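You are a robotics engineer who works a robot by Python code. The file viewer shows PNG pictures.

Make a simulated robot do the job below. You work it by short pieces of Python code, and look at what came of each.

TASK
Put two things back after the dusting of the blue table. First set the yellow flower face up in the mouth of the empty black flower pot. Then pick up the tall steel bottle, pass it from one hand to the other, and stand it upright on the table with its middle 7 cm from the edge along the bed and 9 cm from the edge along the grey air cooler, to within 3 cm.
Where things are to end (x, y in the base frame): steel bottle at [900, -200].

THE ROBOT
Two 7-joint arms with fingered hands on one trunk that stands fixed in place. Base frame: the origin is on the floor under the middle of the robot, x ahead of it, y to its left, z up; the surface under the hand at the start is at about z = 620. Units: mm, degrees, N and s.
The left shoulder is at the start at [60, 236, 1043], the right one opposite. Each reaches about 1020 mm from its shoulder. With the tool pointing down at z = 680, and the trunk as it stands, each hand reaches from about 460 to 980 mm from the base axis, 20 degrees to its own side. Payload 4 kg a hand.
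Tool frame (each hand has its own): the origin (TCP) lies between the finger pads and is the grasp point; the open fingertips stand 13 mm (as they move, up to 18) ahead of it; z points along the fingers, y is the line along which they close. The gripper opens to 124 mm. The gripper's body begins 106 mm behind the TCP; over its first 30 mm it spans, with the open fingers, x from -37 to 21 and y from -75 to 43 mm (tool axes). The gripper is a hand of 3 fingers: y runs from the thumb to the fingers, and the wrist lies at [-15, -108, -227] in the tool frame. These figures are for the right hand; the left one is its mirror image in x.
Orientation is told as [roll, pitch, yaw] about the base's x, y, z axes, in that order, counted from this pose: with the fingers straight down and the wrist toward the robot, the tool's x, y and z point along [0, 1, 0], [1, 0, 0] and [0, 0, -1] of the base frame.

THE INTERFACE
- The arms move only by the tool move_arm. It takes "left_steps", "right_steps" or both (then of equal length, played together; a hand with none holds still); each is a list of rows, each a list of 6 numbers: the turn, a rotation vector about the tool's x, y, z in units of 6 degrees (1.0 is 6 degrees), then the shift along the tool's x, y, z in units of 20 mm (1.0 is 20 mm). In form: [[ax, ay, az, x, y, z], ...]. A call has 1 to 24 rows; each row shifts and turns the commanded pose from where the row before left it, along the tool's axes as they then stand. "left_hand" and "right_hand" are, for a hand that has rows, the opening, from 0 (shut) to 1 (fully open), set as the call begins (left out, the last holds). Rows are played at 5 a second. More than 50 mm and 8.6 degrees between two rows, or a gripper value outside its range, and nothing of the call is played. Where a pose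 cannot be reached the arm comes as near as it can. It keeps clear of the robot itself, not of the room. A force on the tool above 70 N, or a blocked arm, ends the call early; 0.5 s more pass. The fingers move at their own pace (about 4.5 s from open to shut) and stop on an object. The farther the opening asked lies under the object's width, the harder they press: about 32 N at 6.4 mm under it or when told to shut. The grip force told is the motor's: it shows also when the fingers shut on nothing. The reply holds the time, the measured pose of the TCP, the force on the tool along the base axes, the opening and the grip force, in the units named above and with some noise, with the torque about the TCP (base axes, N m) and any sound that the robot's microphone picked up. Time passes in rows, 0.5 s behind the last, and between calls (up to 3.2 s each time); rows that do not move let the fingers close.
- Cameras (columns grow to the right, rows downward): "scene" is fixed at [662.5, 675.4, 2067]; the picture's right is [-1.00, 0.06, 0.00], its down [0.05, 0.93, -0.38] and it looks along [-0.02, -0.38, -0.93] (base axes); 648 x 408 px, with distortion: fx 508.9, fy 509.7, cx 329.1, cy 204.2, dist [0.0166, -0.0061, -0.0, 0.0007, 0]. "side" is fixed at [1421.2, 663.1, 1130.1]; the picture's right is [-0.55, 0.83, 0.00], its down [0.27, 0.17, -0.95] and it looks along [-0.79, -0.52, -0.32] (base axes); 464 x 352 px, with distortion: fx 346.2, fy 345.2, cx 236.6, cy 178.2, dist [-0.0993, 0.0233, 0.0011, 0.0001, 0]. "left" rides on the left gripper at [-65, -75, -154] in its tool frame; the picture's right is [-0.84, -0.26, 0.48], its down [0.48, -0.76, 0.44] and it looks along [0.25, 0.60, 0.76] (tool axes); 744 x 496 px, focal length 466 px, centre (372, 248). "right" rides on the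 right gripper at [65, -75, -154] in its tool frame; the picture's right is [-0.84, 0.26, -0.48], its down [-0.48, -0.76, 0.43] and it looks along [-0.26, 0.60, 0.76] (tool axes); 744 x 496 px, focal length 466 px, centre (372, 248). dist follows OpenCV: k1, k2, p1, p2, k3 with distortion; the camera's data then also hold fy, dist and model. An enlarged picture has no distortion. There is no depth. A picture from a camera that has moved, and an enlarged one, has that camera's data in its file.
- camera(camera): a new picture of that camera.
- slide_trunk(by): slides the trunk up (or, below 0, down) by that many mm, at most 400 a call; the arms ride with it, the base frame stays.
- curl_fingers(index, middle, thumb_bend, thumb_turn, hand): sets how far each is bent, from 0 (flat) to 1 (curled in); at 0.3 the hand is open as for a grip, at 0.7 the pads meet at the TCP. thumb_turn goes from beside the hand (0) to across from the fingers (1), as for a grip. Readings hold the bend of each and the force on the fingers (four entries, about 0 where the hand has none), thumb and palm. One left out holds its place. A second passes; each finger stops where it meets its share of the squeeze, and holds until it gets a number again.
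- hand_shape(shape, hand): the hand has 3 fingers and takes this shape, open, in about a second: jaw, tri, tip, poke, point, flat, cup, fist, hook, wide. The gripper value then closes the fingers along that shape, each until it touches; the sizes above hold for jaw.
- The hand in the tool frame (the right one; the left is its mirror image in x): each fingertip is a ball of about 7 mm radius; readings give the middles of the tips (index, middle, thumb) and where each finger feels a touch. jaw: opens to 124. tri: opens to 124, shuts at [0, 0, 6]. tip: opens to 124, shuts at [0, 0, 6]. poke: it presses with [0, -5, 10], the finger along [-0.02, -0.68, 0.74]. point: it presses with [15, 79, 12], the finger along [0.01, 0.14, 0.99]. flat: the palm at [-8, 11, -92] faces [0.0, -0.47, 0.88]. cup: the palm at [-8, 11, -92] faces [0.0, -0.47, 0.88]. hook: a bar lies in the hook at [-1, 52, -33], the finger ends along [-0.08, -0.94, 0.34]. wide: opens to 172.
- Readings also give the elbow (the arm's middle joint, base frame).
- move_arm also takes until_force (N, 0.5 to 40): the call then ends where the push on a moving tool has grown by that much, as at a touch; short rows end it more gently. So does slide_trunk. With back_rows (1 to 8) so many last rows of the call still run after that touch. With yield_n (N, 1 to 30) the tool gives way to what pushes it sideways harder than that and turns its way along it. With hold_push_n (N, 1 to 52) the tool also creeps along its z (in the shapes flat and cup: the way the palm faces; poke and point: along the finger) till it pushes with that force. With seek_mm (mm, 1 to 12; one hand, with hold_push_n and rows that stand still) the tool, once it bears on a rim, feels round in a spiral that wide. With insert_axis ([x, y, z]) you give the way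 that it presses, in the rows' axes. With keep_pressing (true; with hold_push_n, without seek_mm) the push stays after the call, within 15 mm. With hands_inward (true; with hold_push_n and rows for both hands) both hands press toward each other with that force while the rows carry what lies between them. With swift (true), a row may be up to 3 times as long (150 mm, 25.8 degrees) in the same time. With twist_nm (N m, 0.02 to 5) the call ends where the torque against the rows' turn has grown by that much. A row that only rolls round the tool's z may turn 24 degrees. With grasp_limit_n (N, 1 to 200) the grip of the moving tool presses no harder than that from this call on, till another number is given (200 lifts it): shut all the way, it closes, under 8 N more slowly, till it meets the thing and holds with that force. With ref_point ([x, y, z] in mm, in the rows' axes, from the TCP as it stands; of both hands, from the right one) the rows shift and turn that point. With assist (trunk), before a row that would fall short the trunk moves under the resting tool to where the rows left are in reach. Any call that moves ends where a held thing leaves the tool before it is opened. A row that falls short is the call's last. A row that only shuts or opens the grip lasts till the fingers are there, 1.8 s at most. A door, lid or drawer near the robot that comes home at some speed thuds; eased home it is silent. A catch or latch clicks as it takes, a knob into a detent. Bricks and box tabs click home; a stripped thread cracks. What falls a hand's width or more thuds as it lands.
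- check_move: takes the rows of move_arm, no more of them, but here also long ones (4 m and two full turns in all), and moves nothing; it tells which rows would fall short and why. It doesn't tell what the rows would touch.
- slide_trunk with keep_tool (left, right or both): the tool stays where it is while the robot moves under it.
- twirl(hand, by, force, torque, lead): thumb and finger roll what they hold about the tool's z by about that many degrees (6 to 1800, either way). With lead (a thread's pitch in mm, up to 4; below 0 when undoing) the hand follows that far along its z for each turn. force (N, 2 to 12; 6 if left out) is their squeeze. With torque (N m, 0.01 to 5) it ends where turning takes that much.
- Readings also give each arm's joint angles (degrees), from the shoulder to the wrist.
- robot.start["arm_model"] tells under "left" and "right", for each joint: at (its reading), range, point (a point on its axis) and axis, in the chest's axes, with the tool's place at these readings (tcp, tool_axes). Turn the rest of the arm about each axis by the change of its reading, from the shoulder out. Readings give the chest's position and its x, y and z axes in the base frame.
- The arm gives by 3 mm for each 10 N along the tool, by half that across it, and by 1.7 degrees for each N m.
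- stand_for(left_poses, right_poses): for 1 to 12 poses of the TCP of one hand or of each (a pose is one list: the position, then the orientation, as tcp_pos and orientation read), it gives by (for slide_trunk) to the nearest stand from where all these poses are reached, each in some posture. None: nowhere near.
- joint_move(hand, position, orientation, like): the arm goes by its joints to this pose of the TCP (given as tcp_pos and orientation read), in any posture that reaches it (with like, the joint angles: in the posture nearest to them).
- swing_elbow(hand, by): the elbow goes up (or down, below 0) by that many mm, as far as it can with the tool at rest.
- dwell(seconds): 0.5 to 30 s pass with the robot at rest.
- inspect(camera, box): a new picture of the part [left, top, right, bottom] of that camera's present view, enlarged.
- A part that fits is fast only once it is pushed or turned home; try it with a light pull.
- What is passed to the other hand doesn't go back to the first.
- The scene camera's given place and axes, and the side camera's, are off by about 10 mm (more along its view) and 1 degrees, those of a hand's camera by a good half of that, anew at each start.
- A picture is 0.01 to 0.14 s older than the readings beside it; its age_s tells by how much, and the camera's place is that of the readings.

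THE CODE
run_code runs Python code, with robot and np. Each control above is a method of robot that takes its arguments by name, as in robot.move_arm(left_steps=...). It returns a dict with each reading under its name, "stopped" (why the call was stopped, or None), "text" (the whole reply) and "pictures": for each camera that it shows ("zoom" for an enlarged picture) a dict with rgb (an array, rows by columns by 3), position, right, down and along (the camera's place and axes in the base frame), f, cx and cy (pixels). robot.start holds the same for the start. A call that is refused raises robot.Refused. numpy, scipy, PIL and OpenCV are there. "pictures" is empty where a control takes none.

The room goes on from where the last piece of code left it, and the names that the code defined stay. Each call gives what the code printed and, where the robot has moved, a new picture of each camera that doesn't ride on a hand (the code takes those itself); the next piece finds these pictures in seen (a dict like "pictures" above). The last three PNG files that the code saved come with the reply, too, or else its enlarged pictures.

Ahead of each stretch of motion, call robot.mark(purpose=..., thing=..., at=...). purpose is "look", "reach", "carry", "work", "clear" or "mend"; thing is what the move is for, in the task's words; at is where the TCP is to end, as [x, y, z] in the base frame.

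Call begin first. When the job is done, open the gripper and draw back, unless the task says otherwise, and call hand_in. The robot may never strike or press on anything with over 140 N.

Request:
begin()

```text
The code runs in /workdir/runs/start0.
time_s: 0.0
left_tcp_pos: [640.2, 332.3, 864.2]
left_orientation: [0.1, 0.1, -0.1]
left_contact_force: [-0.1, -0.9, -0.1]
left_ft_torque: [0.01, 0.01, 0.01]
left_gripper_width: 123.6
left_grip_force: 0.1
left_shape: jaw
left_bend: [0.3, 0.3, 0.3, 0.98]
left_finger forces: [0.0, 0.0, 0.1, 0.0, 0.1, 0.1]
left_fingertips: [[-7.7, 69.4, 5.1], [8.1, 68.9, 4.7], [-0.1, -69.0, 2.1]]
left_joint angles: [-8.6, 27.4, -23.3, 113.9, 6.1, 0.4, -21.4]
left_elbow: [273.8, 334.6, 1363.8]
right_tcp_pos: [648.0, -119.3, 904.9]
right_orientation: [0.0, 0.1, 0.1]
right_contact_force: [-0.1, 0.0, 1.2]
right_ft_torque: [0.03, -0.01, -0.02]
right_gripper_width: 123.7
right_grip_force: 0.1
right_shape: jaw
right_bend: [0.3, 0.3, 0.3, 0.98]
right_finger forces: [0.1, 0.0, 0.0, 0.0, 0.1, 0.0]
right_fingertips: [[8.1, 68.6, 5.0], [-9.5, 69.5, 4.8], [0.4, -68.9, 1.6]]
right_joint angles: [-56.9, 45.4, -56.2, 111.7, 54.8, 9.7, -37.5]
right_elbow: [246.4, -106.6, 1370.8]
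trunk travel left (down, up): [-406.0, 184.0]
chest position: [1.3, -0.1, 1042.8]
chest axes: [[1.0, -0.0002, -0.0021], [0.0002, 1.0, -0.0008], [0.0021, 0.0008, 1.0]]
at 0 s; pictures: scene, side
```

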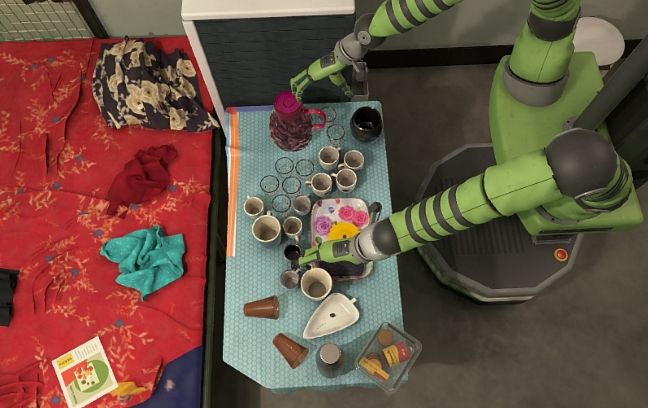

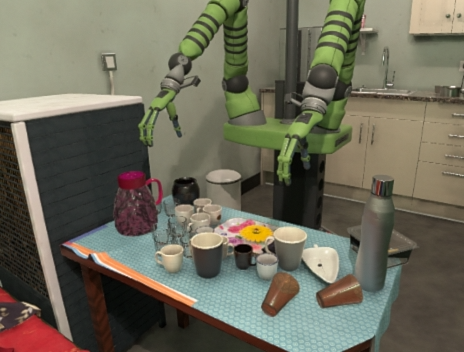

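```python
from PIL import Image
import cv2
print(robot.start.keys())
print(robot.start['arm_model'])
def save(p,name):
    Image.fromarray(np.asarray(p['rgb']).astype(np.uint8)).save(name)
r=robot.inspect(camera='scene',box=[200,80,440,400]); zs=r['pictures']['zoom']; save(zs,'a.png'); print({k:v for k,v in zs.items() if k!='rgb'}, zs['rgb'].shape)
r=robot.inspect(camera='side',box=[50,150,430,352]); zd=r['pictures']['zoom']; save(zd,'b.png'); print({k:v for k,v in zd.items() if k!='rgb'}, zd['rgb'].shape)
```

```text
dict_keys(['stopped', 'text', 'time_s', 'left_tcp_pos', 'left_orientation', 'left_contact_force', 'left_ft_torque', 'left_gripper_width', 'left_grip_force', 'left_shape', 'left_bend', 'left_finger forces', 'left_fingertips', 'left_joint angles', 'left_elbow', 'right_tcp_pos', 'right_orientation', 'right_contact_force', 'right_ft_torque', 'right_gripper_width', 'right_grip_force', 'right_shape', 'right_bend', 'right_finger forces', 'right_fingertips', 'right_joint angles', 'right_elbow', 'trunk travel left (down, up)', 'chest position', 'chest axes', 'pictures', 'arm_model'])
{'left': {'at': [-8.61, 27.35, -23.35, 113.86, 6.13, 0.4, -21.41], 'range': [[-129.0, 129.0], [-84.0, 118.0], [-147.0, 147.0], [2.0, 147.0], [-164.0, 164.0], [-115.0, 115.0], [-172.0, 172.0]], 'point': [[58.1, 175.9, -161.1], [57.8, 234.8, 0.6], [111.7, 263.4, 103.1], [271.7, 334.2, 323.0], [374.2, 344.9, 251.9], [528.1, 345.7, 51.7], [570.4, 345.7, -4.1]], 'axis': [[-0.002, 0.3422, 0.9396], [0.1504, 0.929, -0.338], [-0.4524, -0.2393, -0.8591], [-0.2103, 0.9648, -0.158], [-0.6096, -0.003, 0.7927], [-0.2907, 0.9312, -0.22], [-0.6044, -0.0004, 0.7967]], 'slides': [False, False, False, False, False, False, False], 'tcp': [636.4, 330.7, -174.7], 'tool_axes': [[0.0002, 1.0, 0.0007], [1.0, -0.0002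, 0.0032], [0.0032, 0.0007, -1.0]]}, 'right': {'at': [-56.87, 45.39, -56.17, 111.72, 54.81, 9.69, -37.46], 'range': [[-129.0, 129.0], [-84.0, 118.0], [-147.0, 147.0], [2.0, 147.0], [-164.0, 164.0], [-115.0, 115.0], [-172.0, 172.0]], 'point': [[58.1, -177.2, -161.4], [57.8, -236.4, 0.2], [104.0, -198.4, 103.4], [247.5, -109.0, 328.0], [358.3, -109.2, 269.8], [535.7, -134.9, 91.8], [578.0, -134.9, 36.1]], 'axis': [[0.002, 0.3436, -0.9391], [-0.8379, 0.5132, 0.186], [0.3872, 0.3186, 0.8652], [-0.1469, 0.9477, -0.2833], [0.7023, -0.1018, -0.7046], [0.4846, 0.7933, 0.3685], [0.6045, 0.0007, -0.7966]], 'slides': [False, False, False, False, False, False, False], 'tcp': [644.1, -119.6, -134.5], 'tool_axes': [[0.0002, 1.0, 0.001], [1.0, -0.0002, 0.0034], [0.0034, 0.001, -1.0]]}}
{'position': array([ 662.5,  675.4, 2067. ]), 'right': array([-0.9983,  0.0588,  0.    ]), 'down': array([ 0.0545,  0.9251, -0.3759]), 'along': array([-0.0221, -0.3752, -0.9267]), 'f': 655.3, 'cx': 335.7, 'cy': 159.4, 'age_s': 0.049} (411, 648, 3)
{'position': array([1421.2,  663.1, 1130.1]), 'right': array([-0.5509,  0.8346,  0.    ]), 'down': array([ 0.2651,  0.175 , -0.9482]), 'along': array([-0.7913, -0.5224, -0.3177]), 'f': 401.2, 'cx': 227.6, 'cy': 129.4, 'age_s': 0.043} (354, 464, 3)
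at 0 s; pictures: a.png, b.png
```

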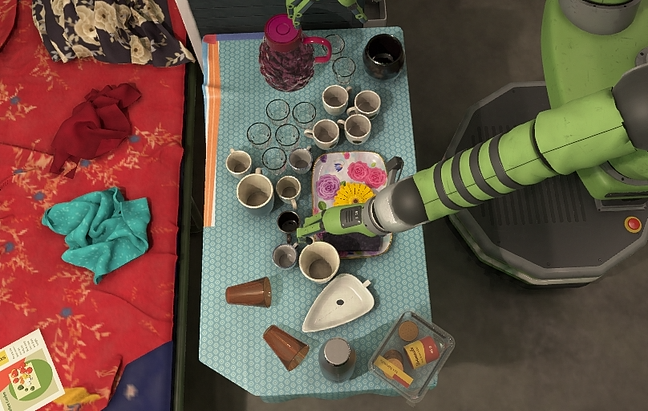

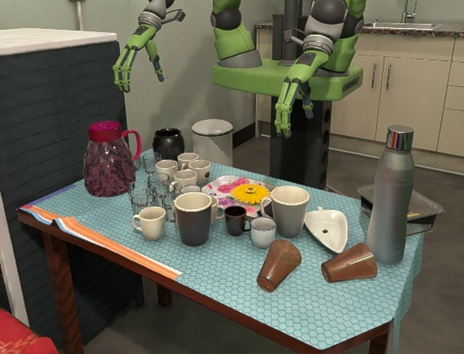

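```python
P={}
def zoom(cam,box,name,scale=1):
    r=robot.inspect(camera=cam,box=box); z=r['pictures']['zoom']; P[name]=z
    im=Image.fromarray(np.asarray(z['rgb']).astype(np.uint8))
    if scale!=1: im=im.resize((int(im.width*scale),int(im.height*scale)),Image.LANCZOS)
    im.save(name+'.png'); print(name,z['rgb'].shape,z['f'],z['cx'],z['cy']); return z
def cam(c,name):
    r=robot.camera(camera=c); z=r['pictures'][c]; P[name]=z; save(z,name+'.png'); print(name,{k:v for k,v in z.items() if k!='rgb'}); return z
zoom('scene',[290,190,398,290],'s_fl')
zoom('side',[210,205,290,265],'d_fl')
cam('left','L0');
```

```text
s_fl (411, 648, 3) 2094.3 262.6 58.3
d_fl (354, 464, 3) 1993.8 153.9 -153.0
L0 {'position': array([ 565.3,  266.1, 1019.9]), 'right': array([-0.2577, -0.8377, -0.4815]), 'down': array([-0.7607,  0.4831, -0.4335]), 'along': array([ 0.5957,  0.2546, -0.7618]), 'f': 465.8, 'cx': 372.0, 'cy': 248.0, 'age_s': 0.021}
at 0 s; pictures: s_fl.png, d_fl.png, L0.png
```

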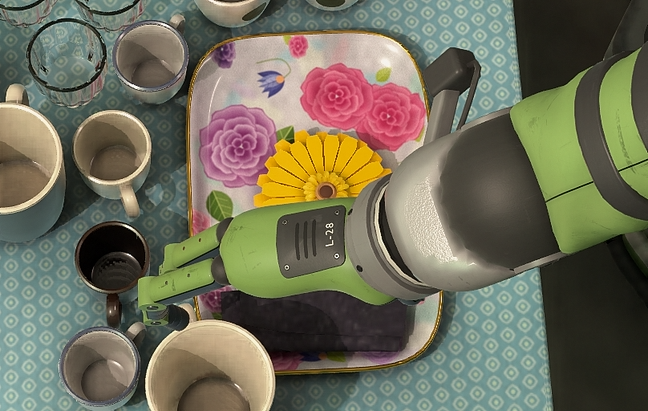

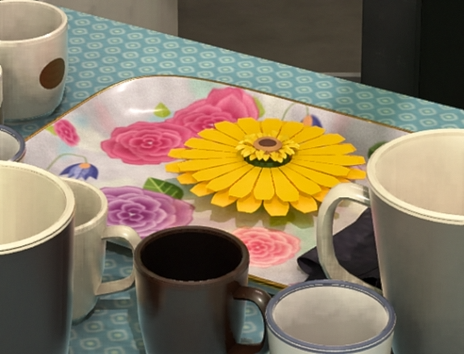

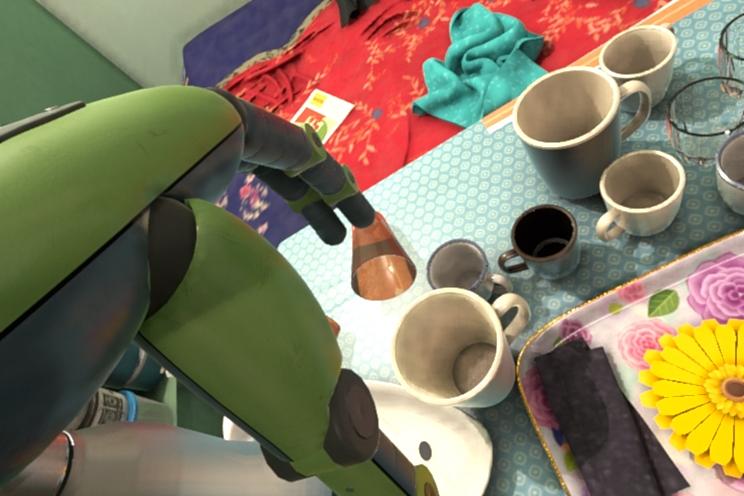

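```python
zoom('scene',[310,90,418,158],'s_pot')
zoom('side',[150,165,228,224],'d_pot')
cam('right','R0');
```

```text
s_pot (411, 648, 3) 3056.5 114.4 685.6
d_pot (354, 464, 3) 2040.7 514.3 80.1
R0 {'position': array([ 572.5,  -50.7, 1059.4]), 'right': array([ 0.2573, -0.8369,  0.483 ]), 'down': array([-0.761 , -0.4835, -0.4324]), 'along': array([ 0.5955, -0.2563, -0.7614]), 'f': 465.8, 'cx': 372.0, 'cy': 248.0, 'age_s': 0.032}
at 0 s; pictures: s_pot.png, d_pot.png, R0.png
```

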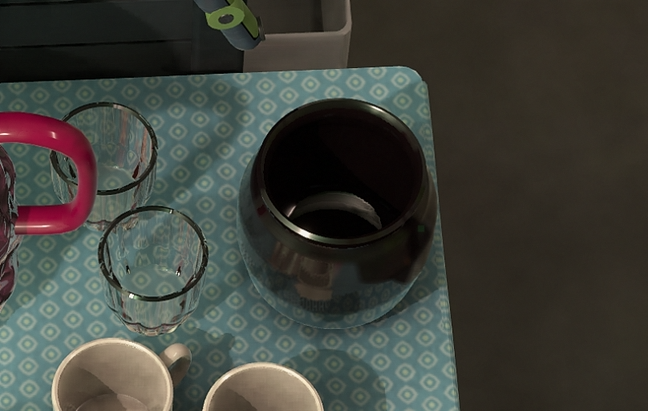

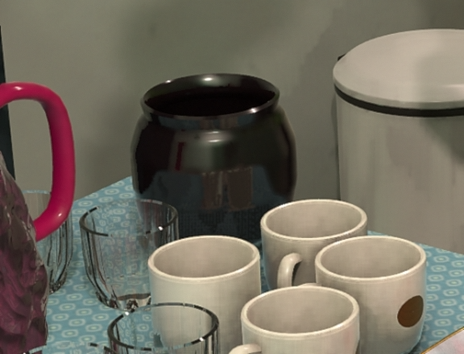

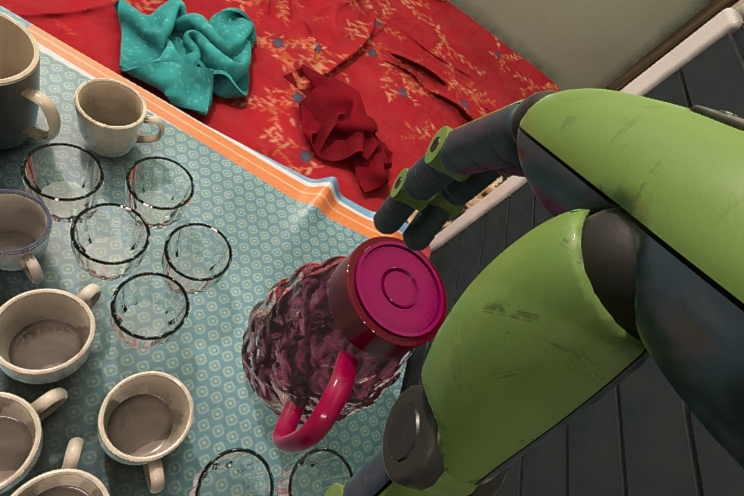

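```python
def ray(z,u,v):
    if isinstance(z,str): z=P[z]
    d=np.array(z['along'])+np.array(z['right'])*(u-z['cx'])/z['f']+np.array(z['down'])*(v-z['cy'])/z['f']
    return np.array(z['position'],float),d/np.linalg.norm(d)
def tri(*obs):
    A=np.zeros((3,3));b=np.zeros(3);rs=[ray(*o) for o in obs]
    for o,d in rs:
        M=np.eye(3)-np.outer(d,d);A+=M;b+=M@o
    p=np.linalg.solve(A,b)
    return p.round(1),[round(float(np.linalg.norm(np.cross(p-o,d))),1) for o,d in rs]
def onz(z,u,v,h):
    o,d=ray(z,u,v);return (o+d*(h-o[2])/d[2]).round(1)
def proj(z,p):
    if isinstance(z,str): z=P[z]
    q=np.array(p,float)-z['position'];w=q@z['along']
    return np.array([z['cx']+z['f']*(q@z['right'])/w, z['cy']+z['f']*(q@z['down'])/w]).T
print(tri(('s_fl',327,190),('d_fl',267,143),('L0',735,388)))
print(tri(('s_fl',327,190),('d_fl',267,143)))
print(tri(('s_fl',327,190),('L0',735,388)))
print('pot',tri(('s_pot',341,171),('d_pot',210,96)))
zoom('scene',[280,325,388,393],'s_bot')
zoom('side',[320,165,440,300],'d_bot',2)
zoom('left',[620,290,744,496],'L_fl');
```

```text
(array([602.1, 197.8, 652.3]), [15.4, 3.8, 12.2])
(array([591.2, 195.6, 643.6]), [7.7, 7.7])
(array([598.8, 214.2, 708.6]), [12.3, 12.3])
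pot (array([ 501. , -164.9,  705.4]), [9.8, 9.8])
s_bot (411, 648, 3) 3056.5 294.6 -721.5
d_bot (354, 464, 3) 868.0 -139.9 34.6
L_fl (496, 744, 3) 1121.6 -151.7 -101.1
at 0 s; pictures: s_bot.png, d_bot.png, L_fl.png
```

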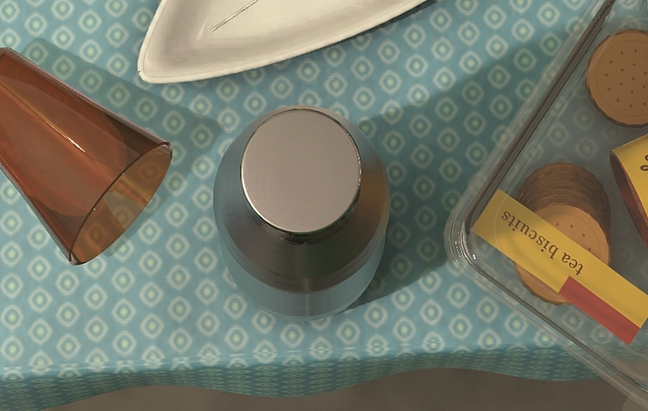

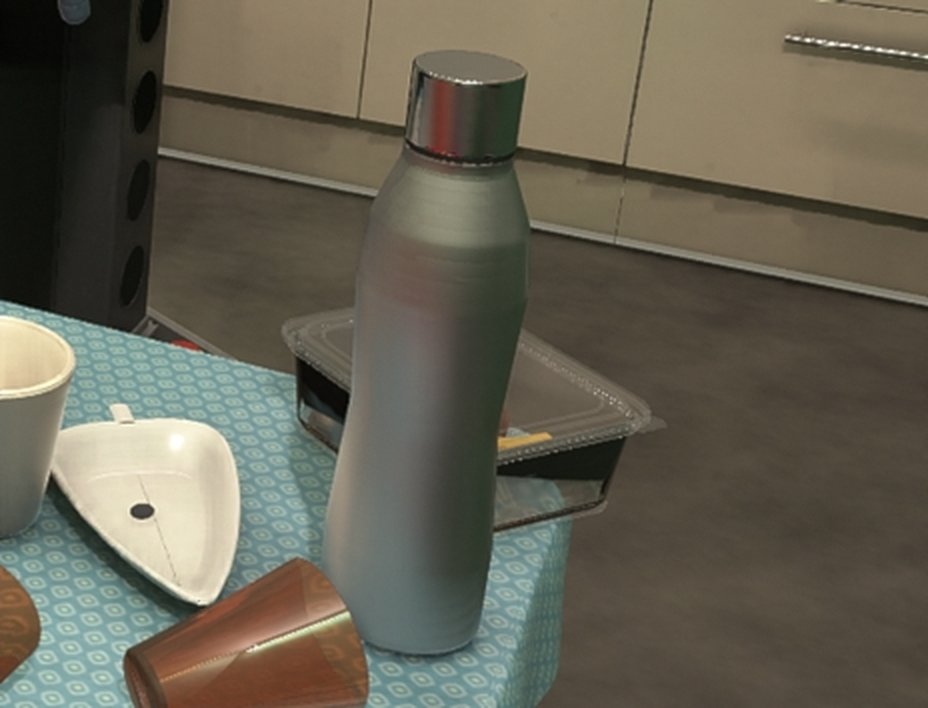

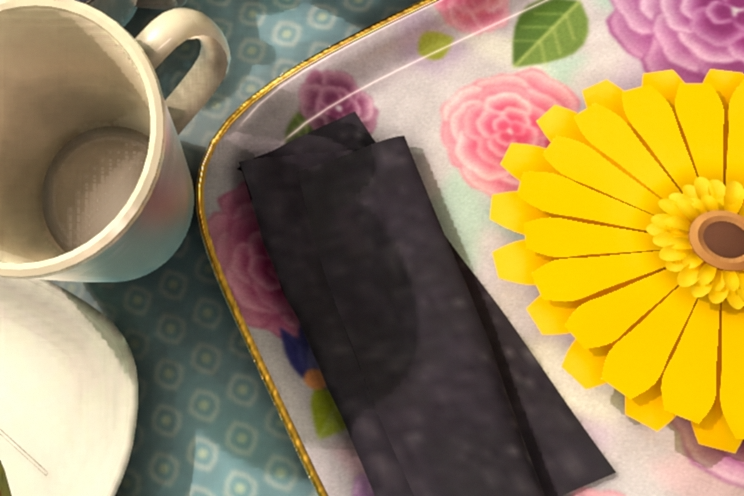

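```python
from scipy.spatial.transform import Rotation as Rot
R0=np.array([[0,1,0],[1,0,0],[0,0,-1]],float).T
def rotm(o): return Rot.from_euler('xyz',o,degrees=True).as_matrix()@R0
def ori(R): return Rot.from_matrix(R@R0.T).as_euler('xyz',degrees=True)
st=robot.start
tips={}
for h in ['left','right']:
    R=rotm(st[h+'_orientation']);p=np.array(st[h+'_tcp_pos'])
    tips[h]=np.array([p+R@np.array(t) for t in st[h+'_fingertips']]);print(h,tips[h])
from PIL import ImageDraw
def marks(name,pts,out=None,scale=1,col=(255,0,0)):
    z=P[name];im=Image.fromarray(np.asarray(z['rgb']).astype(np.uint8))
    im=im.resize((int(im.width*scale),int(im.height*scale)),Image.LANCZOS);d=ImageDraw.Draw(im)
    for p in pts:
        u,v=(proj(z,p)+0.5)*scale-0.5;d.ellipse([u-2,v-2,u+2,v+2],fill=col)
    im.save((out or name)+'.png')
zoom('side',[125,95,203,154],'d_rt');marks('d_rt',tips['right'],scale=2)
zoom('side',[255,135,333,194],'d_lt');marks('d_lt',tips['left'],scale=2)
zoom('scene',[270,55,378,123],'s_rt');marks('s_rt',tips['right'],scale=1.5)
for n,h in [('d_rt','right'),('d_lt','left'),('s_rt','right'),('s_fl','left'),('L0','left'),('R0','right')]: print(n,proj(n,tips[h]).round(1))
```

```text
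left [[709.57744052 324.48781459 858.96545074]
 [709.10576323 340.28793969 859.39389833]
 [571.19637657 332.32409936 862.22025952]]
right [[ 716.57692724 -111.08029822  899.78027809]
 [ 717.50799135 -128.67870002  899.97870699]
 [ 579.09671923 -119.02025842  903.42025556]]
d_rt (354, 464, 3) 2011.5 659.2 494.5
d_lt (354, 464, 3) 2036.2 -108.6 258.9
s_rt (411, 648, 3) 3056.5 354.6 895.4
d_rt [[158.  292.6]
 [132.7 288.4]
 [328.  239.9]]
d_lt [[161.1 281.5]
 [197.2 287.3]
 [312.  195. ]]
s_rt [[131.9 260.2]
 [128.6 227.1]
 [435.7 225.5]]
s_fl [[149.3 279.5]
 [151.1 304.9]
 [381.8 277.5]]
L0 [[354.1 223.4]
 [327.  239.8]
 [434.8 565.8]]
R0 [[394.  224.1]
 [424.3 240.4]
 [317.3 565.1]]
at 0 s; pictures: d_rt.png, d_lt.png, s_rt.png
```

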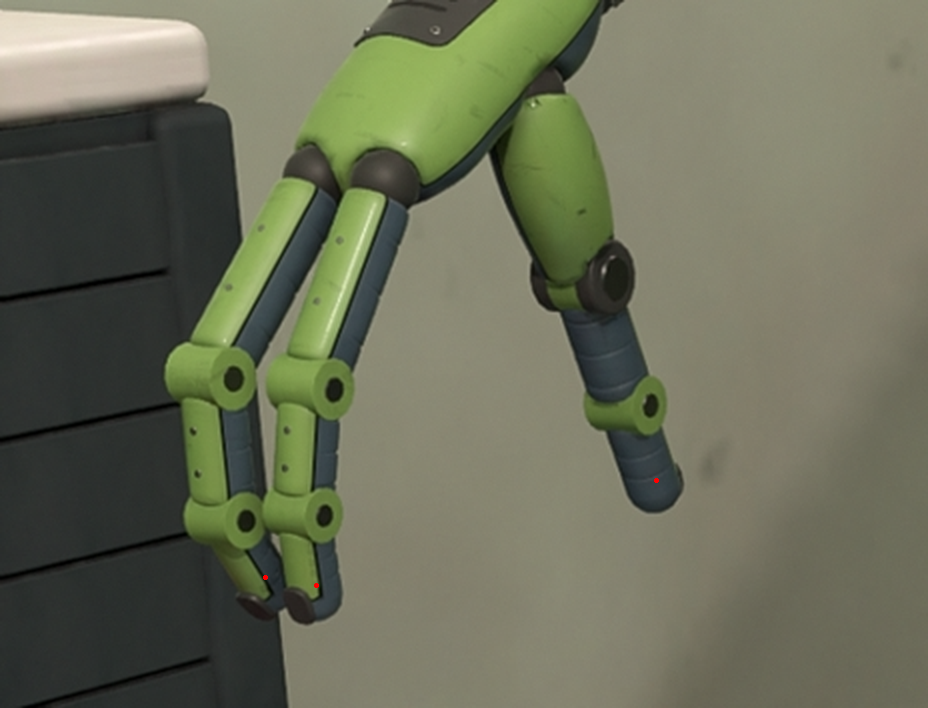

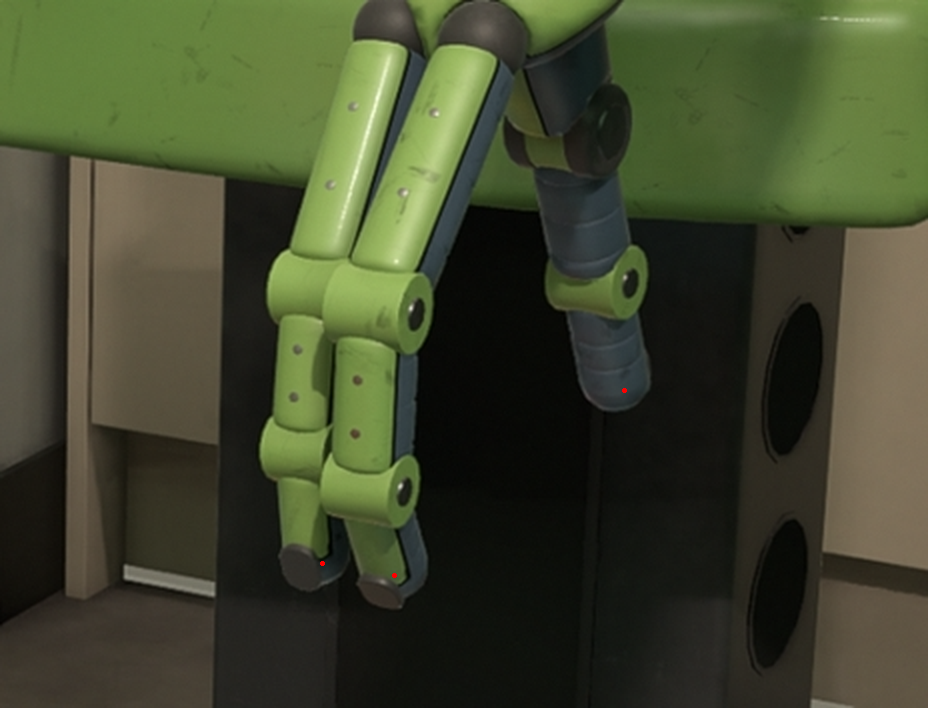

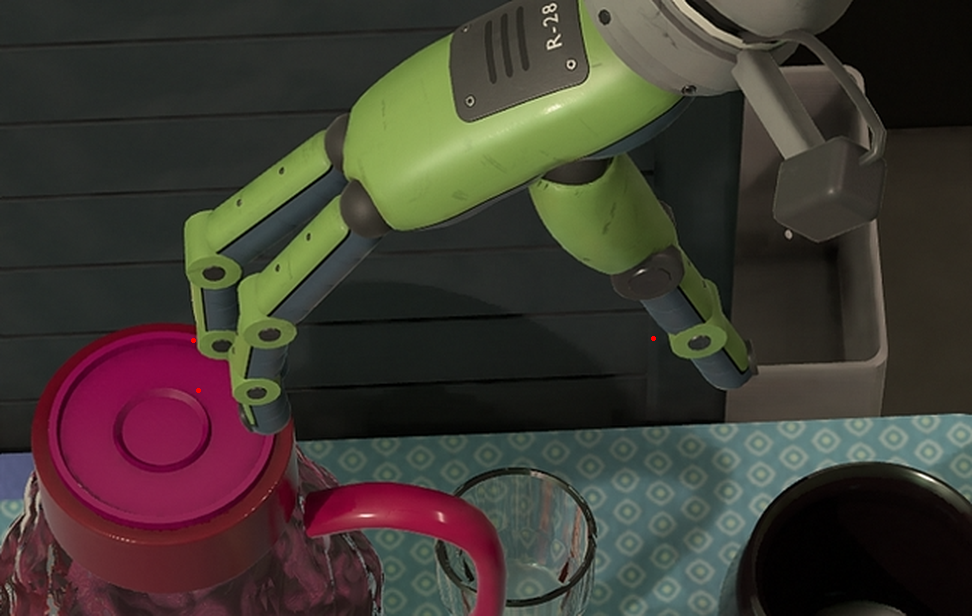

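```python
zoom('scene',[205,85,345,175],'s_goal',1.5)
zoom('side',[50,160,180,270],'d_goal',2)
zoom('scene',[230,140,390,250],'s_cups',1.5)
```

```text
s_goal (411, 648, 3) 2326.9 571.2 543.6
d_goal (354, 464, 3) 1075.4 620.2 58.5
s_cups (411, 648, 3) 1902.5 395.4 239.5
at 0 s; pictures: s_goal.png, d_goal.png, s_cups.png
```

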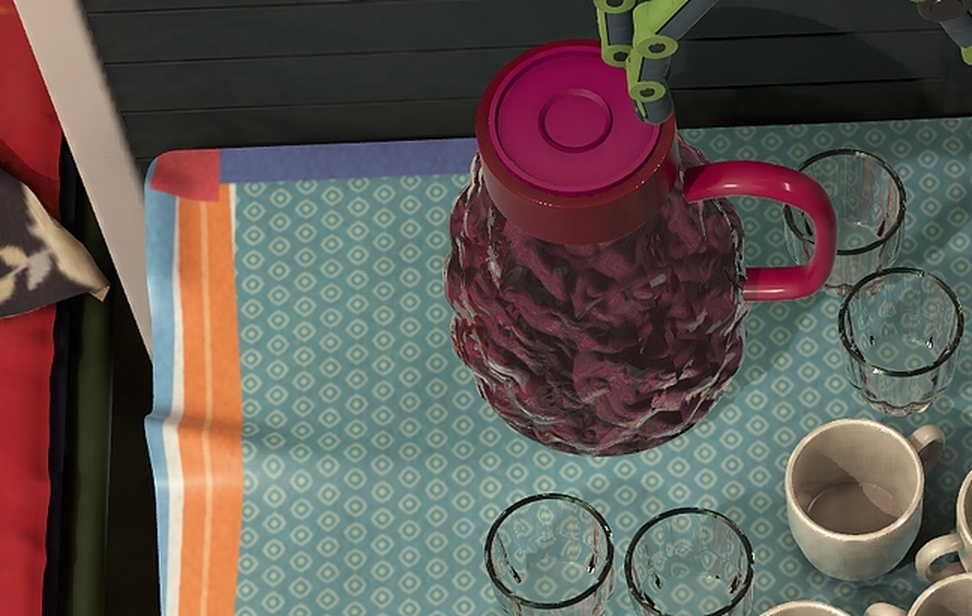

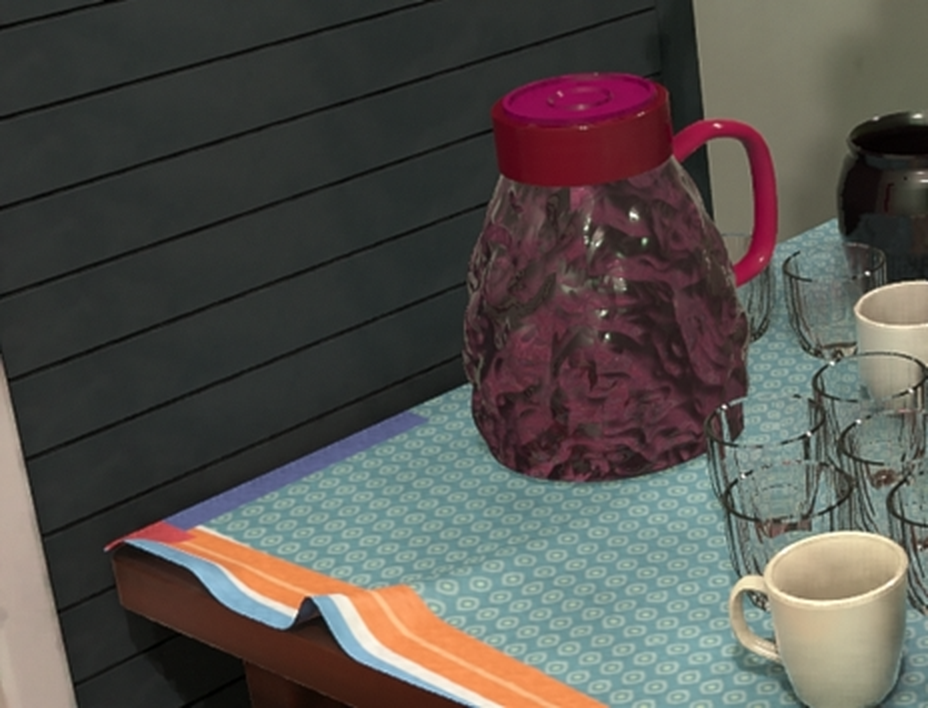

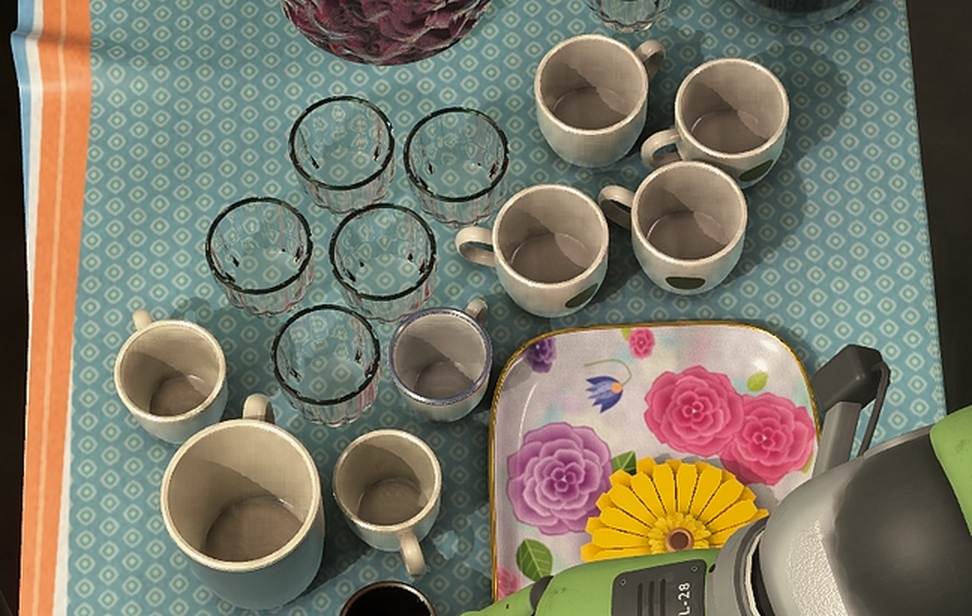

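```python
zoom('side',[145,190,260,285],'d_cups',2)
zoom('side',[225,215,365,320],'d_cups2',2)
zoom('scene',[235,230,395,345],'s_cups2',1.5)
```

```text
d_cups (354, 464, 3) 1266.4 358.9 -43.4
d_cups2 (354, 464, 3) 1115.4 38.0 -118.1
s_cups2 (411, 648, 3) 1821.8 374.4 -92.2
at 0 s; pictures: d_cups.png, d_cups2.png, s_cups2.png
```

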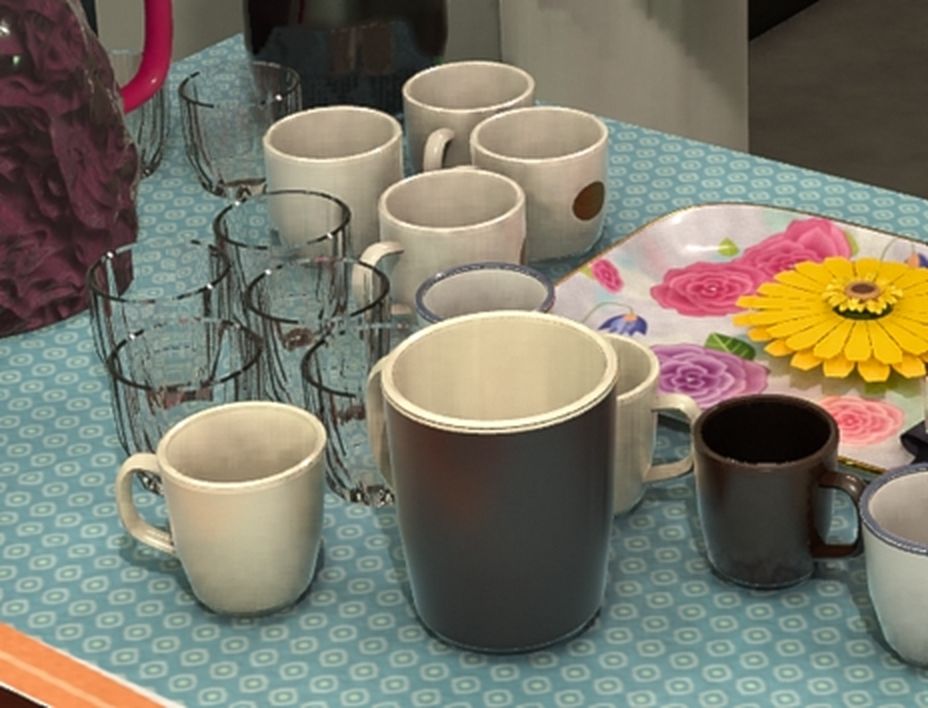

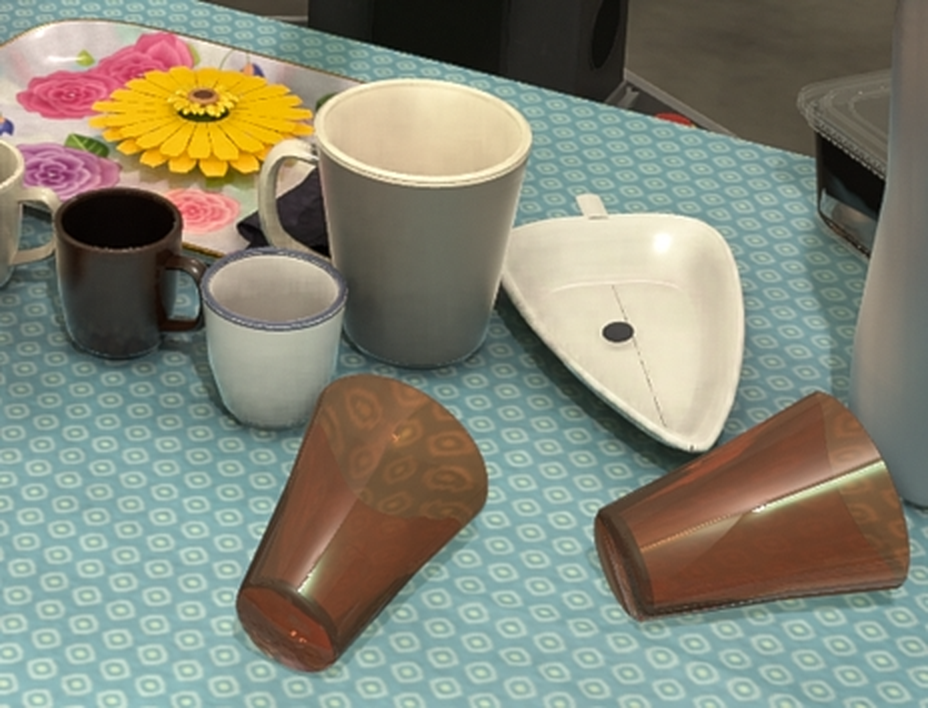

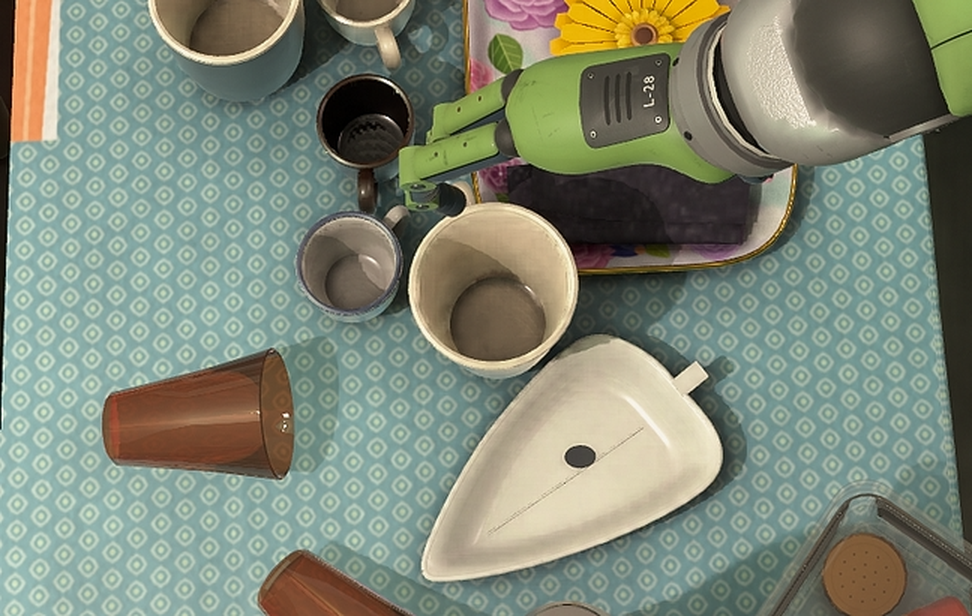

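```python
from scipy.optimize import least_squares
def S(n,u,v,s): return (n,(u+.5)/s-.5,(v+.5)/s-.5)
obs={
 'flower':[('s_fl',326,191),('d_fl',267,143),('L0',735,388)],
 'pot':[('s_pot',341,171),('d_pot',210,96)],
 'jug':[S('s_rt',162,428,1.5),('R0',400,287),S('d_goal',579,97,2)],
 'cap':[('s_bot',301,170),S('d_bot',469,66,2)],
 'cupA':[S('s_cups',170,370,1.5),S('d_cups',242,446,2),('R0',111,102),('L0',637,51)],
 'bigB':[S('s_cups',241,495,1.5),S('d_cups',500,368,2),('L0',567,104)],
 'cupC':[S('s_cups',387,480,1.5),('L0',642,180)],
 'black':[S('s_cups2',365,121,1.5),S('d_cups2',119,220,2),('L0',545,232)],
 'blue':[S('s_cups2',349,262,1.5),S('d_cups2',274,288,2),('L0',457,266)],
 'bigW':[S('s_cups2',493,285,1.5),S('d_cups2',423,131,2),('L0',447,346)],
 'dot':[S('s_cups2',579,456,1.5),S('d_cups2',618,332,2),('L0',425,450)],
 'm1':[S('s_cups',591,85,1.5),S('d_cups',333,134,2),('R0',146,414)],
 'm2':[S('s_cups',732,108,1.5),S('d_cups',469,86,2)],
 'm3':[S('s_cups',689,212,1.5),S('d_cups',539,135,2)],
 'm4':[S('s_cups',550,235,1.5),S('d_cups',451,200,2),('R0',42,331)],
 'g1':[S('s_cups',342,143,1.5),('R0',198,253),S('d_cups',159,272,2)],
 'g2':[S('s_cups',457,155,1.5),('R0',149,306),S('d_cups',282,219,2)],
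 'g3':[S('s_cups',260,246,1.5),('R0',160,183)],
 'g4':[S('s_cups',383,252,1.5),('R0',109,233)],
 'g5':[S('s_cups',326,355,1.5),('R0',62,171),('L0',709,105)],
 'rose':[('s_fl',238,146),('d_fl',122,210),('L0',727,288)],
 'rose2':[('s_fl',335,97),('d_fl',146,140)],
 'rose3':[('d_fl',254,245),('L_fl',507,130)],
 'corner':[S('s_goal',235,184,1.5),S('d_goal',197,526,2)],
}
known=[(tips['right'][0],S('d_rt',314,594,2)),(tips['right'][1],S('d_rt',264,588,2)),(tips['right'][2],S('d_rt',654,486,2)),
 (tips['left'][0],S('d_lt',316,557,2)),(tips['left'][1],S('d_lt',394,570,2)),(tips['left'][2],S('d_lt',616,379,2)),
 (tips['right'][0],S('s_rt',267,412,1.5)),(tips['right'][2],S('s_rt',727,366,1.5)),
 (tips['left'][1],('s_fl',174,316)),
 (tips['left'][0],('L0',360,213)),(tips['left'][1],('L0',332,231)),
 (tips['right'][0],('R0',389,219)),(tips['right'][1],('R0',417,236))]
def camof(n): return {'s':'scene','d':'side','L':'left','R':'right'}[n[0]]
cams=['scene','side','left','right']
RAW=dict(P)
def corr(z,c):
    B=np.array([z['right'],z['down'],z['along']]).T
    B2=B@Rot.from_rotvec(np.radians(c[:3])).as_matrix()
    y=dict(z);y['right'],y['down'],y['along']=B2.T;y['position']=np.array(z['position'])+B@c[3:]
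    return y
def BA(zprior={'corner':621}):
    names=list(obs)
    x0=np.concatenate([np.zeros(24)]+[tri(*obs[n])[0] for n in names])
    def res(x,verbose=False):
        C={c:x[6*i:6*i+6] for i,c in enumerate(cams)};Z={n:corr(RAW[n],C[camof(n)]) for n in RAW}
        r=[]
        for c in cams:
            s=np.array([.7,.7,.7,7,7,14]) if c in('scene','side') else np.array([.45,.45,.45,4,4,6])
            r+=list(C[c]/s)
        def e(p,o,sig):
            z=Z[o[0]];d=(p-z['position'])@z['along']
            return (proj(z,p)-o[1:])*d/z['f']/sig
        for i,n in enumerate(names):
            p=x[24+3*i:27+3*i]
            es=[e(p,o,0.8) for o in obs[n]]
            for q in es:r+=list(q)
            if n in zprior:r.append((p[2]-zprior[n])/4)
            if verbose:print(n,p.round(1),[round(float(np.linalg.norm(q))*.8,1) for q in es])
        for p,o in known:
            q=e(p,o,1.2);r+=list(q)
            if verbose:print(o[0],(q*1.2).round(1))
        return np.array(r)
    s=least_squares(res,x0,loss='soft_l1',f_scale=2);res(s.x,True)
    C={c:s.x[6*i:6*i+6] for i,c in enumerate(cams)};print({c:C[c].round(2) for c in C})
    return C,{n:s.x[24+3*i:27+3*i] for i,n in enumerate(names)}
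C,PT=BA()
for n in RAW:P[n]=corr(RAW[n],C[camof(n)])
```

```text
flower [606.8 194.8 650.8] [0.3, 0.4, 0.5]
pot [ 520.3 -159.8  716.9] [0.4, 0.4]
jug [ 755.2 -170.7  803.5] [0.4, 0.4, 0.3]
cap [662.3 545.7 894.1] [0.0, 0.0]
cupA [869.6  98.5 678. ] [0.5, 0.3, 0.9, 0.4]
bigB [827.4 180.1 712.5] [1.6, 0.3, 1.5]
cupC [756.8 162.7 674.2] [0.4, 0.3]
black [757.  242.7 672.7] [0.8, 0.4, 0.8]
blue [767.1 318.7 672.1] [0.2, 0.3, 0.5]
bigW [690.9 343.6 711.3] [1.1, 0.4, 0.8]
dot [651.5 415.5 623.2] [0.7, 0.3, 0.4]
m1 [642.  -61.2 674.5] [0.1, 0.5, 0.4]
m2 [565.7 -43.2 675.1] [0.3, 0.3]
m3 [592.4  17.9 674.1] [0.5, 0.5]
m4 [667.2  27.6 673.7] [0.4, 0.3, 0.2]
g1 [778.  -34.1 670.2] [0.6, 0.4, 0.2]
g2 [716.  -23.6 671.4] [0.2, 0.4, 0.3]
g3 [823.1  25.4 670.4] [0.1, 0.1]
g4 [756.9  32.8 671.8] [0.3, 0.3]
g5 [788.4  90.8 671.6] [0.4, 0.5, 0.8]
rose [670.5 150.1 627.4] [2.8, 3.4, 3.8]
rose2 [595.3 112.5 624.7] [1.0, 1.0]
rose3 [659.8 219.7 623.1] [0.9, 0.9]
corner [ 933.2 -264.7  619.1] [0.1, 0.1]
d_rt [0.5 0.3]
d_rt [ 0.4 -0.2]
d_rt [-0.4  0. ]
d_lt [ 0.6 -0.3]
d_lt [-0.6 -0.8]
d_lt [0.2 0.2]
s_rt [-0.2 -0.2]
s_rt [-0.7 -0.7]
s_fl [-0.5  1.7]
L0 [0.1 0.4]
L0 [ 0.6 -0.5]
R0 [-0.9  0.7]
R0 [0.6 0.3]
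{'scene': array([ 0.22, -0.71, -0.75, -0.15, -3.25,  8.05]), 'side': array([-0.07,  0.09,  0.58, -1.29, -0.6 , -5.68]), 'left': array([-0.61,  0.32, -0.11, -4.06,  2.48, -3.81]), 'right': array([0.03, 0.32, 0.58, 2.01, 1.62, 3.14])}
at 0 s; pictures: none, as the robot has not moved
```

```python
def zoom(cam,box,name,scale=1):
    r=robot.inspect(camera=cam,box=box); z=r['pictures']['zoom']; RAW[name]=z; P[name]=corr(z,C[cam])
    im=Image.fromarray(np.asarray(z['rgb']).astype(np.uint8))
    if scale!=1: im=im.resize((int(im.width*scale),int(im.height*scale)),Image.LANCZOS)
    im.save(name+'.png'); return P[name]
def cam(c,name):
    r=robot.camera(camera=c); z=r['pictures'][c]; RAW[name]=z; P[name]=corr(z,C[c]); save(z,name+'.png'); return P[name]
def radial(n,u,v,axis,s=1):
    # closest approach of the ray to a vertical axis: signed distance and height
    o,d=ray(*S(n,u,v,s));a=np.array(axis[:2])-o[:2];t=a@d[:2]/(d[:2]@d[:2]);p=o+t*d
    return round(float(np.cross(d[:2]/np.linalg.norm(d[:2]),a)),1),round(float(p[2]),1)
ax=PT['cap']
for l,r in [((413,62),(527,72)),((405,145),(517,154)),((400,160),(517,172)),((372,205),(526,222)),((358,265),(528,280)),((355,320),(521,340)),((350,385),(504,400)),((340,450),(496,470)),((327,520),(493,540)),((323,570),(487,600))]:
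    print(radial('d_bot',*l,ax,2),radial('d_bot',*r,ax,2))
print('bottle base front',onz(*S('d_bot',410,655,2),620))
print('pot rim',[onz('s_pot',u,v,717) for u,v in [(256,171),(427,171),(341,98),(341,247),(264,171),(419,171)]])
print('pot belly',radial('d_pot',131,165,PT['pot']),radial('d_pot',297,165,PT['pot']),radial('d_pot',141,100,PT['pot']),radial('d_pot',279,96,PT['pot']))
print('jug',[radial('d_goal',u,v,PT['jug'],2) for u,v in [(463,335),(750,335),(472,420),(748,400),(492,110),(669,95),(500,180),(478,240)]])
print('table',[onz(*S('s_goal',u,v,1.5),620) for u,v in [(150,160),(146,230),(155,400),(160,600),(220,150),(470,139),(800,123),(960,119)]])
print('table side',[onz(*S('d_goal',u,v,2),618) for u,v in [(113,548),(290,612),(480,705)]])
print('flower',[onz('s_fl',u,v,640) for u,v in [(254,203),(323,131),(391,170),(277,144)]])
print([onz('L_fl',u,v,640) for u,v in [(490,210),(494,265),(720,70),(718,450),(540,120),(565,378)]])
print([radial('d_fl',u,v,PT['flower']) for u,v in [(165,166),(367,160),(236,150),(299,150),(243,160),(291,160)]])
zoom('side',[232,215,280,251],'d_fl2',2)
zoom('left',[690,350,744,425],'L_fl2');
```

```text
(-22.3, 893.2) (22.7, 894.5)
(-21.4, 854.9) (23.4, 857.5)
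(-22.6, 847.6) (24.5, 849.4)
(-31.9, 824.8) (30.8, 827.3)
(-34.8, 795.0) (35.0, 800.6)
(-33.3, 767.6) (35.9, 771.7)
(-32.1, 734.3) (32.8, 741.0)
(-33.1, 699.8) (33.9, 705.4)
(-35.1, 661.3) (37.0, 669.5)
(-34.3, 633.5) (38.4, 637.5)
bottle base front [694.  559.5 620. ]
pot rim [array([ 563.8, -162.1,  717. ]), array([ 476.7, -158.1,  717. ]), array([ 517.4, -203.7,  717. ]), array([ 523.6, -115.6,  717. ]), array([ 559.7, -161.9,  717. ]), array([ 480.8, -158.2,  717. ])]
pot belly (-51.4, 674.8) (52.4, 667.6) (-42.4, 717.3) (43.2, 714.5)
jug [(-69.0, 686.1), (72.0, 665.3), (-70.2, 638.9), (67.9, 627.9), (-41.7, 801.8), (42.9, 800.3), (-42.1, 765.1), (-56.0, 735.3)]
table [array([ 974.5, -279.6,  620. ]), array([ 975. , -240.2,  620. ]), array([ 967.5, -147.1,  620. ]), array([961.6, -42.5, 620. ]), array([ 940.7, -283.7,  620. ]), array([ 819.6, -284.4,  620. ]), array([ 659.3, -286.1,  620. ]), array([ 581.5, -284.8,  620. ])]
table side [array([ 966.1, -281. ,  618. ]), array([ 955.5, -158.3,  618. ]), array([957. , -25.7, 618. ])]
flower [array([657.9, 197.9, 640. ]), array([605.8, 145.4, 640. ]), array([558.7, 177.3, 640. ]), array([639.5, 153.9, 640. ])]
[array([636.5, 239. , 640. ]), array([622.6, 246.3, 640. ]), array([647.3, 166.2, 640. ]), array([564.4, 223.9, 640. ]), array([654.1, 213.3, 640. ]), array([590.4, 246.1, 640. ])]
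[(-53.4, 637.5), (52.8, 643.2), (-15.9, 646.2), (17.1, 646.9), (-12.2, 640.4), (13.0, 640.9)]
at 0 s; pictures: d_fl2.png, L_fl2.png
```

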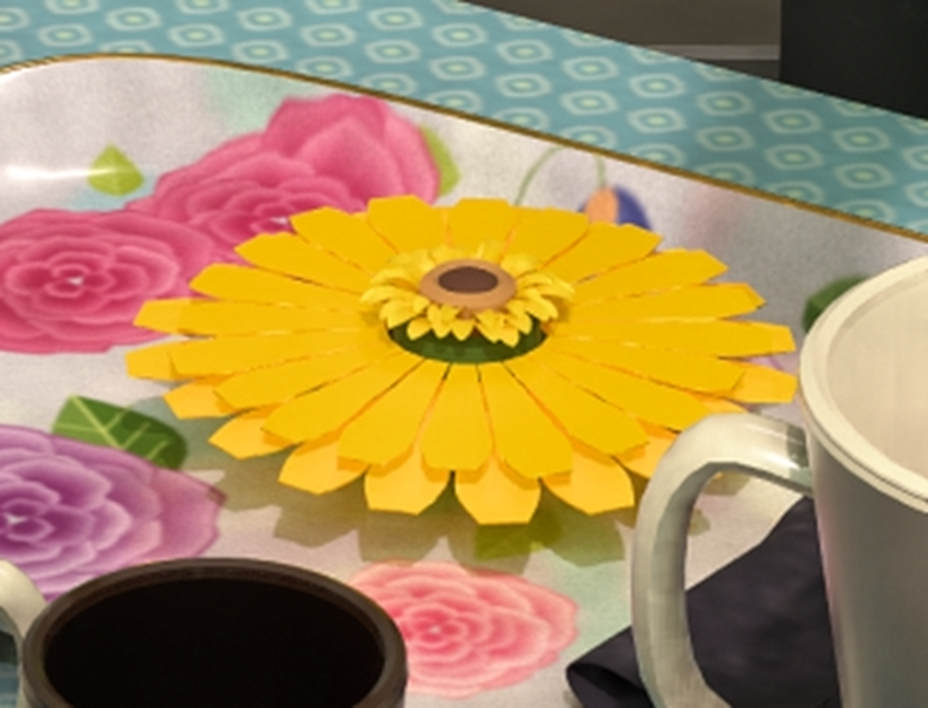

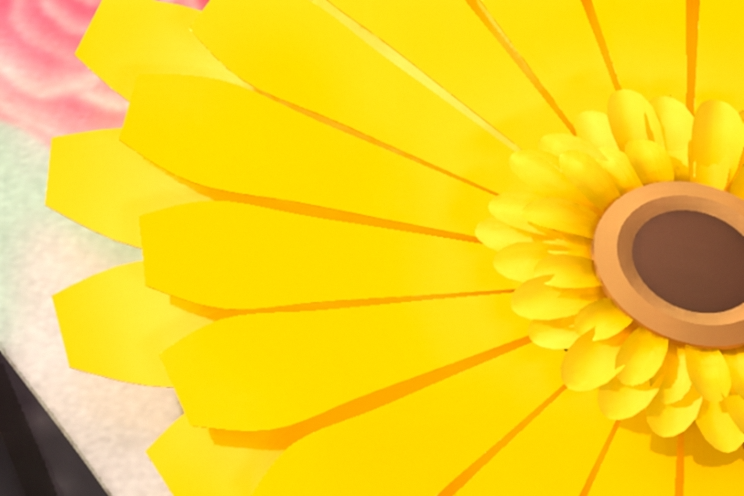

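```python
pts=[S('d_fl2',u,v,2) for u,v in [(127,363),(171,406),(220,448),(299,487),(395,512),(502,523),(608,509),(795,387),(794,338),(760,295),(719,261),(641,227),(565,211),(481,199),(397,197),(312,212),(245,243),(196,275),(139,313)]]
pts+=[('L_fl',u,v) for u,v in [(492,206),(496,265),(534,323),(576,378),(641,426),(716,449),(508,154),(546,115),(595,85),(660,72),(724,70)]]
def fitcircle(pts,c0,r0,tilt=True):
    def res(x):
        n=np.array([x[4],x[5],1.]) if tilt else np.array([0,0,1.]);o=[]
        for q in pts:
            p,d=ray(*q);t=((x[:3]-p)@n)/(d@n);o.append(np.linalg.norm(p+t*d-x[:3])-x[3])
        return o
    s=least_squares(res,np.r_[c0,r0,0,0],loss='soft_l1');return s.x.round(3),np.round(s.fun,1)
print(fitcircle(pts,[607,195,638],54))
print('napkin',[onz('L_fl',u,v,628) for u,v in [(405,137),(355,113),(242,163),(615,473),(447,238)]])
print('tray',tri(('s_fl',188,110),('d_fl',25,137)),[onz('s_fl',u,v,638) for u,v in [(188,110),(190,220),(300,32),(430,120),(443,300),(330,372)]])
print('handle',tri(S('s_goal',826,215,1.5),S('d_goal',763,170,2)))
zoom('side',[0,70,200,230],'d_cool',2)
zoom('scene',[170,0,390,140],'s_cool',1.5)
zoom('scene',[300,300,440,408],'s_box',1.5);
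```

```text
(array([6.07067e+02, 1.96526e+02, 6.38779e+02, 5.08070e+01, 1.80000e-02,
       3.20000e-02]), array([ 3.8,  0. , -0.5, -0.4, -0.1,  0.8, -0.2, -0. ,  0.5, -0.1,  0.3,
        0. , -1. , -0.2,  1.1,  0.7, -1.3, -1.3,  3. ,  0.7,  0.8, -2.1,
       -0.7,  0.5, -0.3,  0.8, -0.5, -0.3, -1. ,  0.1]))
napkin [array([668.4, 248. , 628. ]), array([681.9, 257.4, 628. ]), array([682.1, 297.5, 628. ]), array([566.9, 247.4, 628. ]), array([636.2, 253. , 628. ])]
tray (array([707.2, 126.5, 674.2]), [11.9, 11.9]) [array([703. , 124.1, 638. ]), array([703.9, 207.9, 638. ]), array([618.6,  66.2, 638. ]), array([527.8, 139.6, 638. ]), array([528.5, 274.4, 638. ]), array([610.3, 322.3, 638. ])]
handle (array([ 648.9, -160.3,  734.5]), [1.6, 1.6])
at 0 s; pictures: d_cool.png, s_cool.png, s_box.png
```

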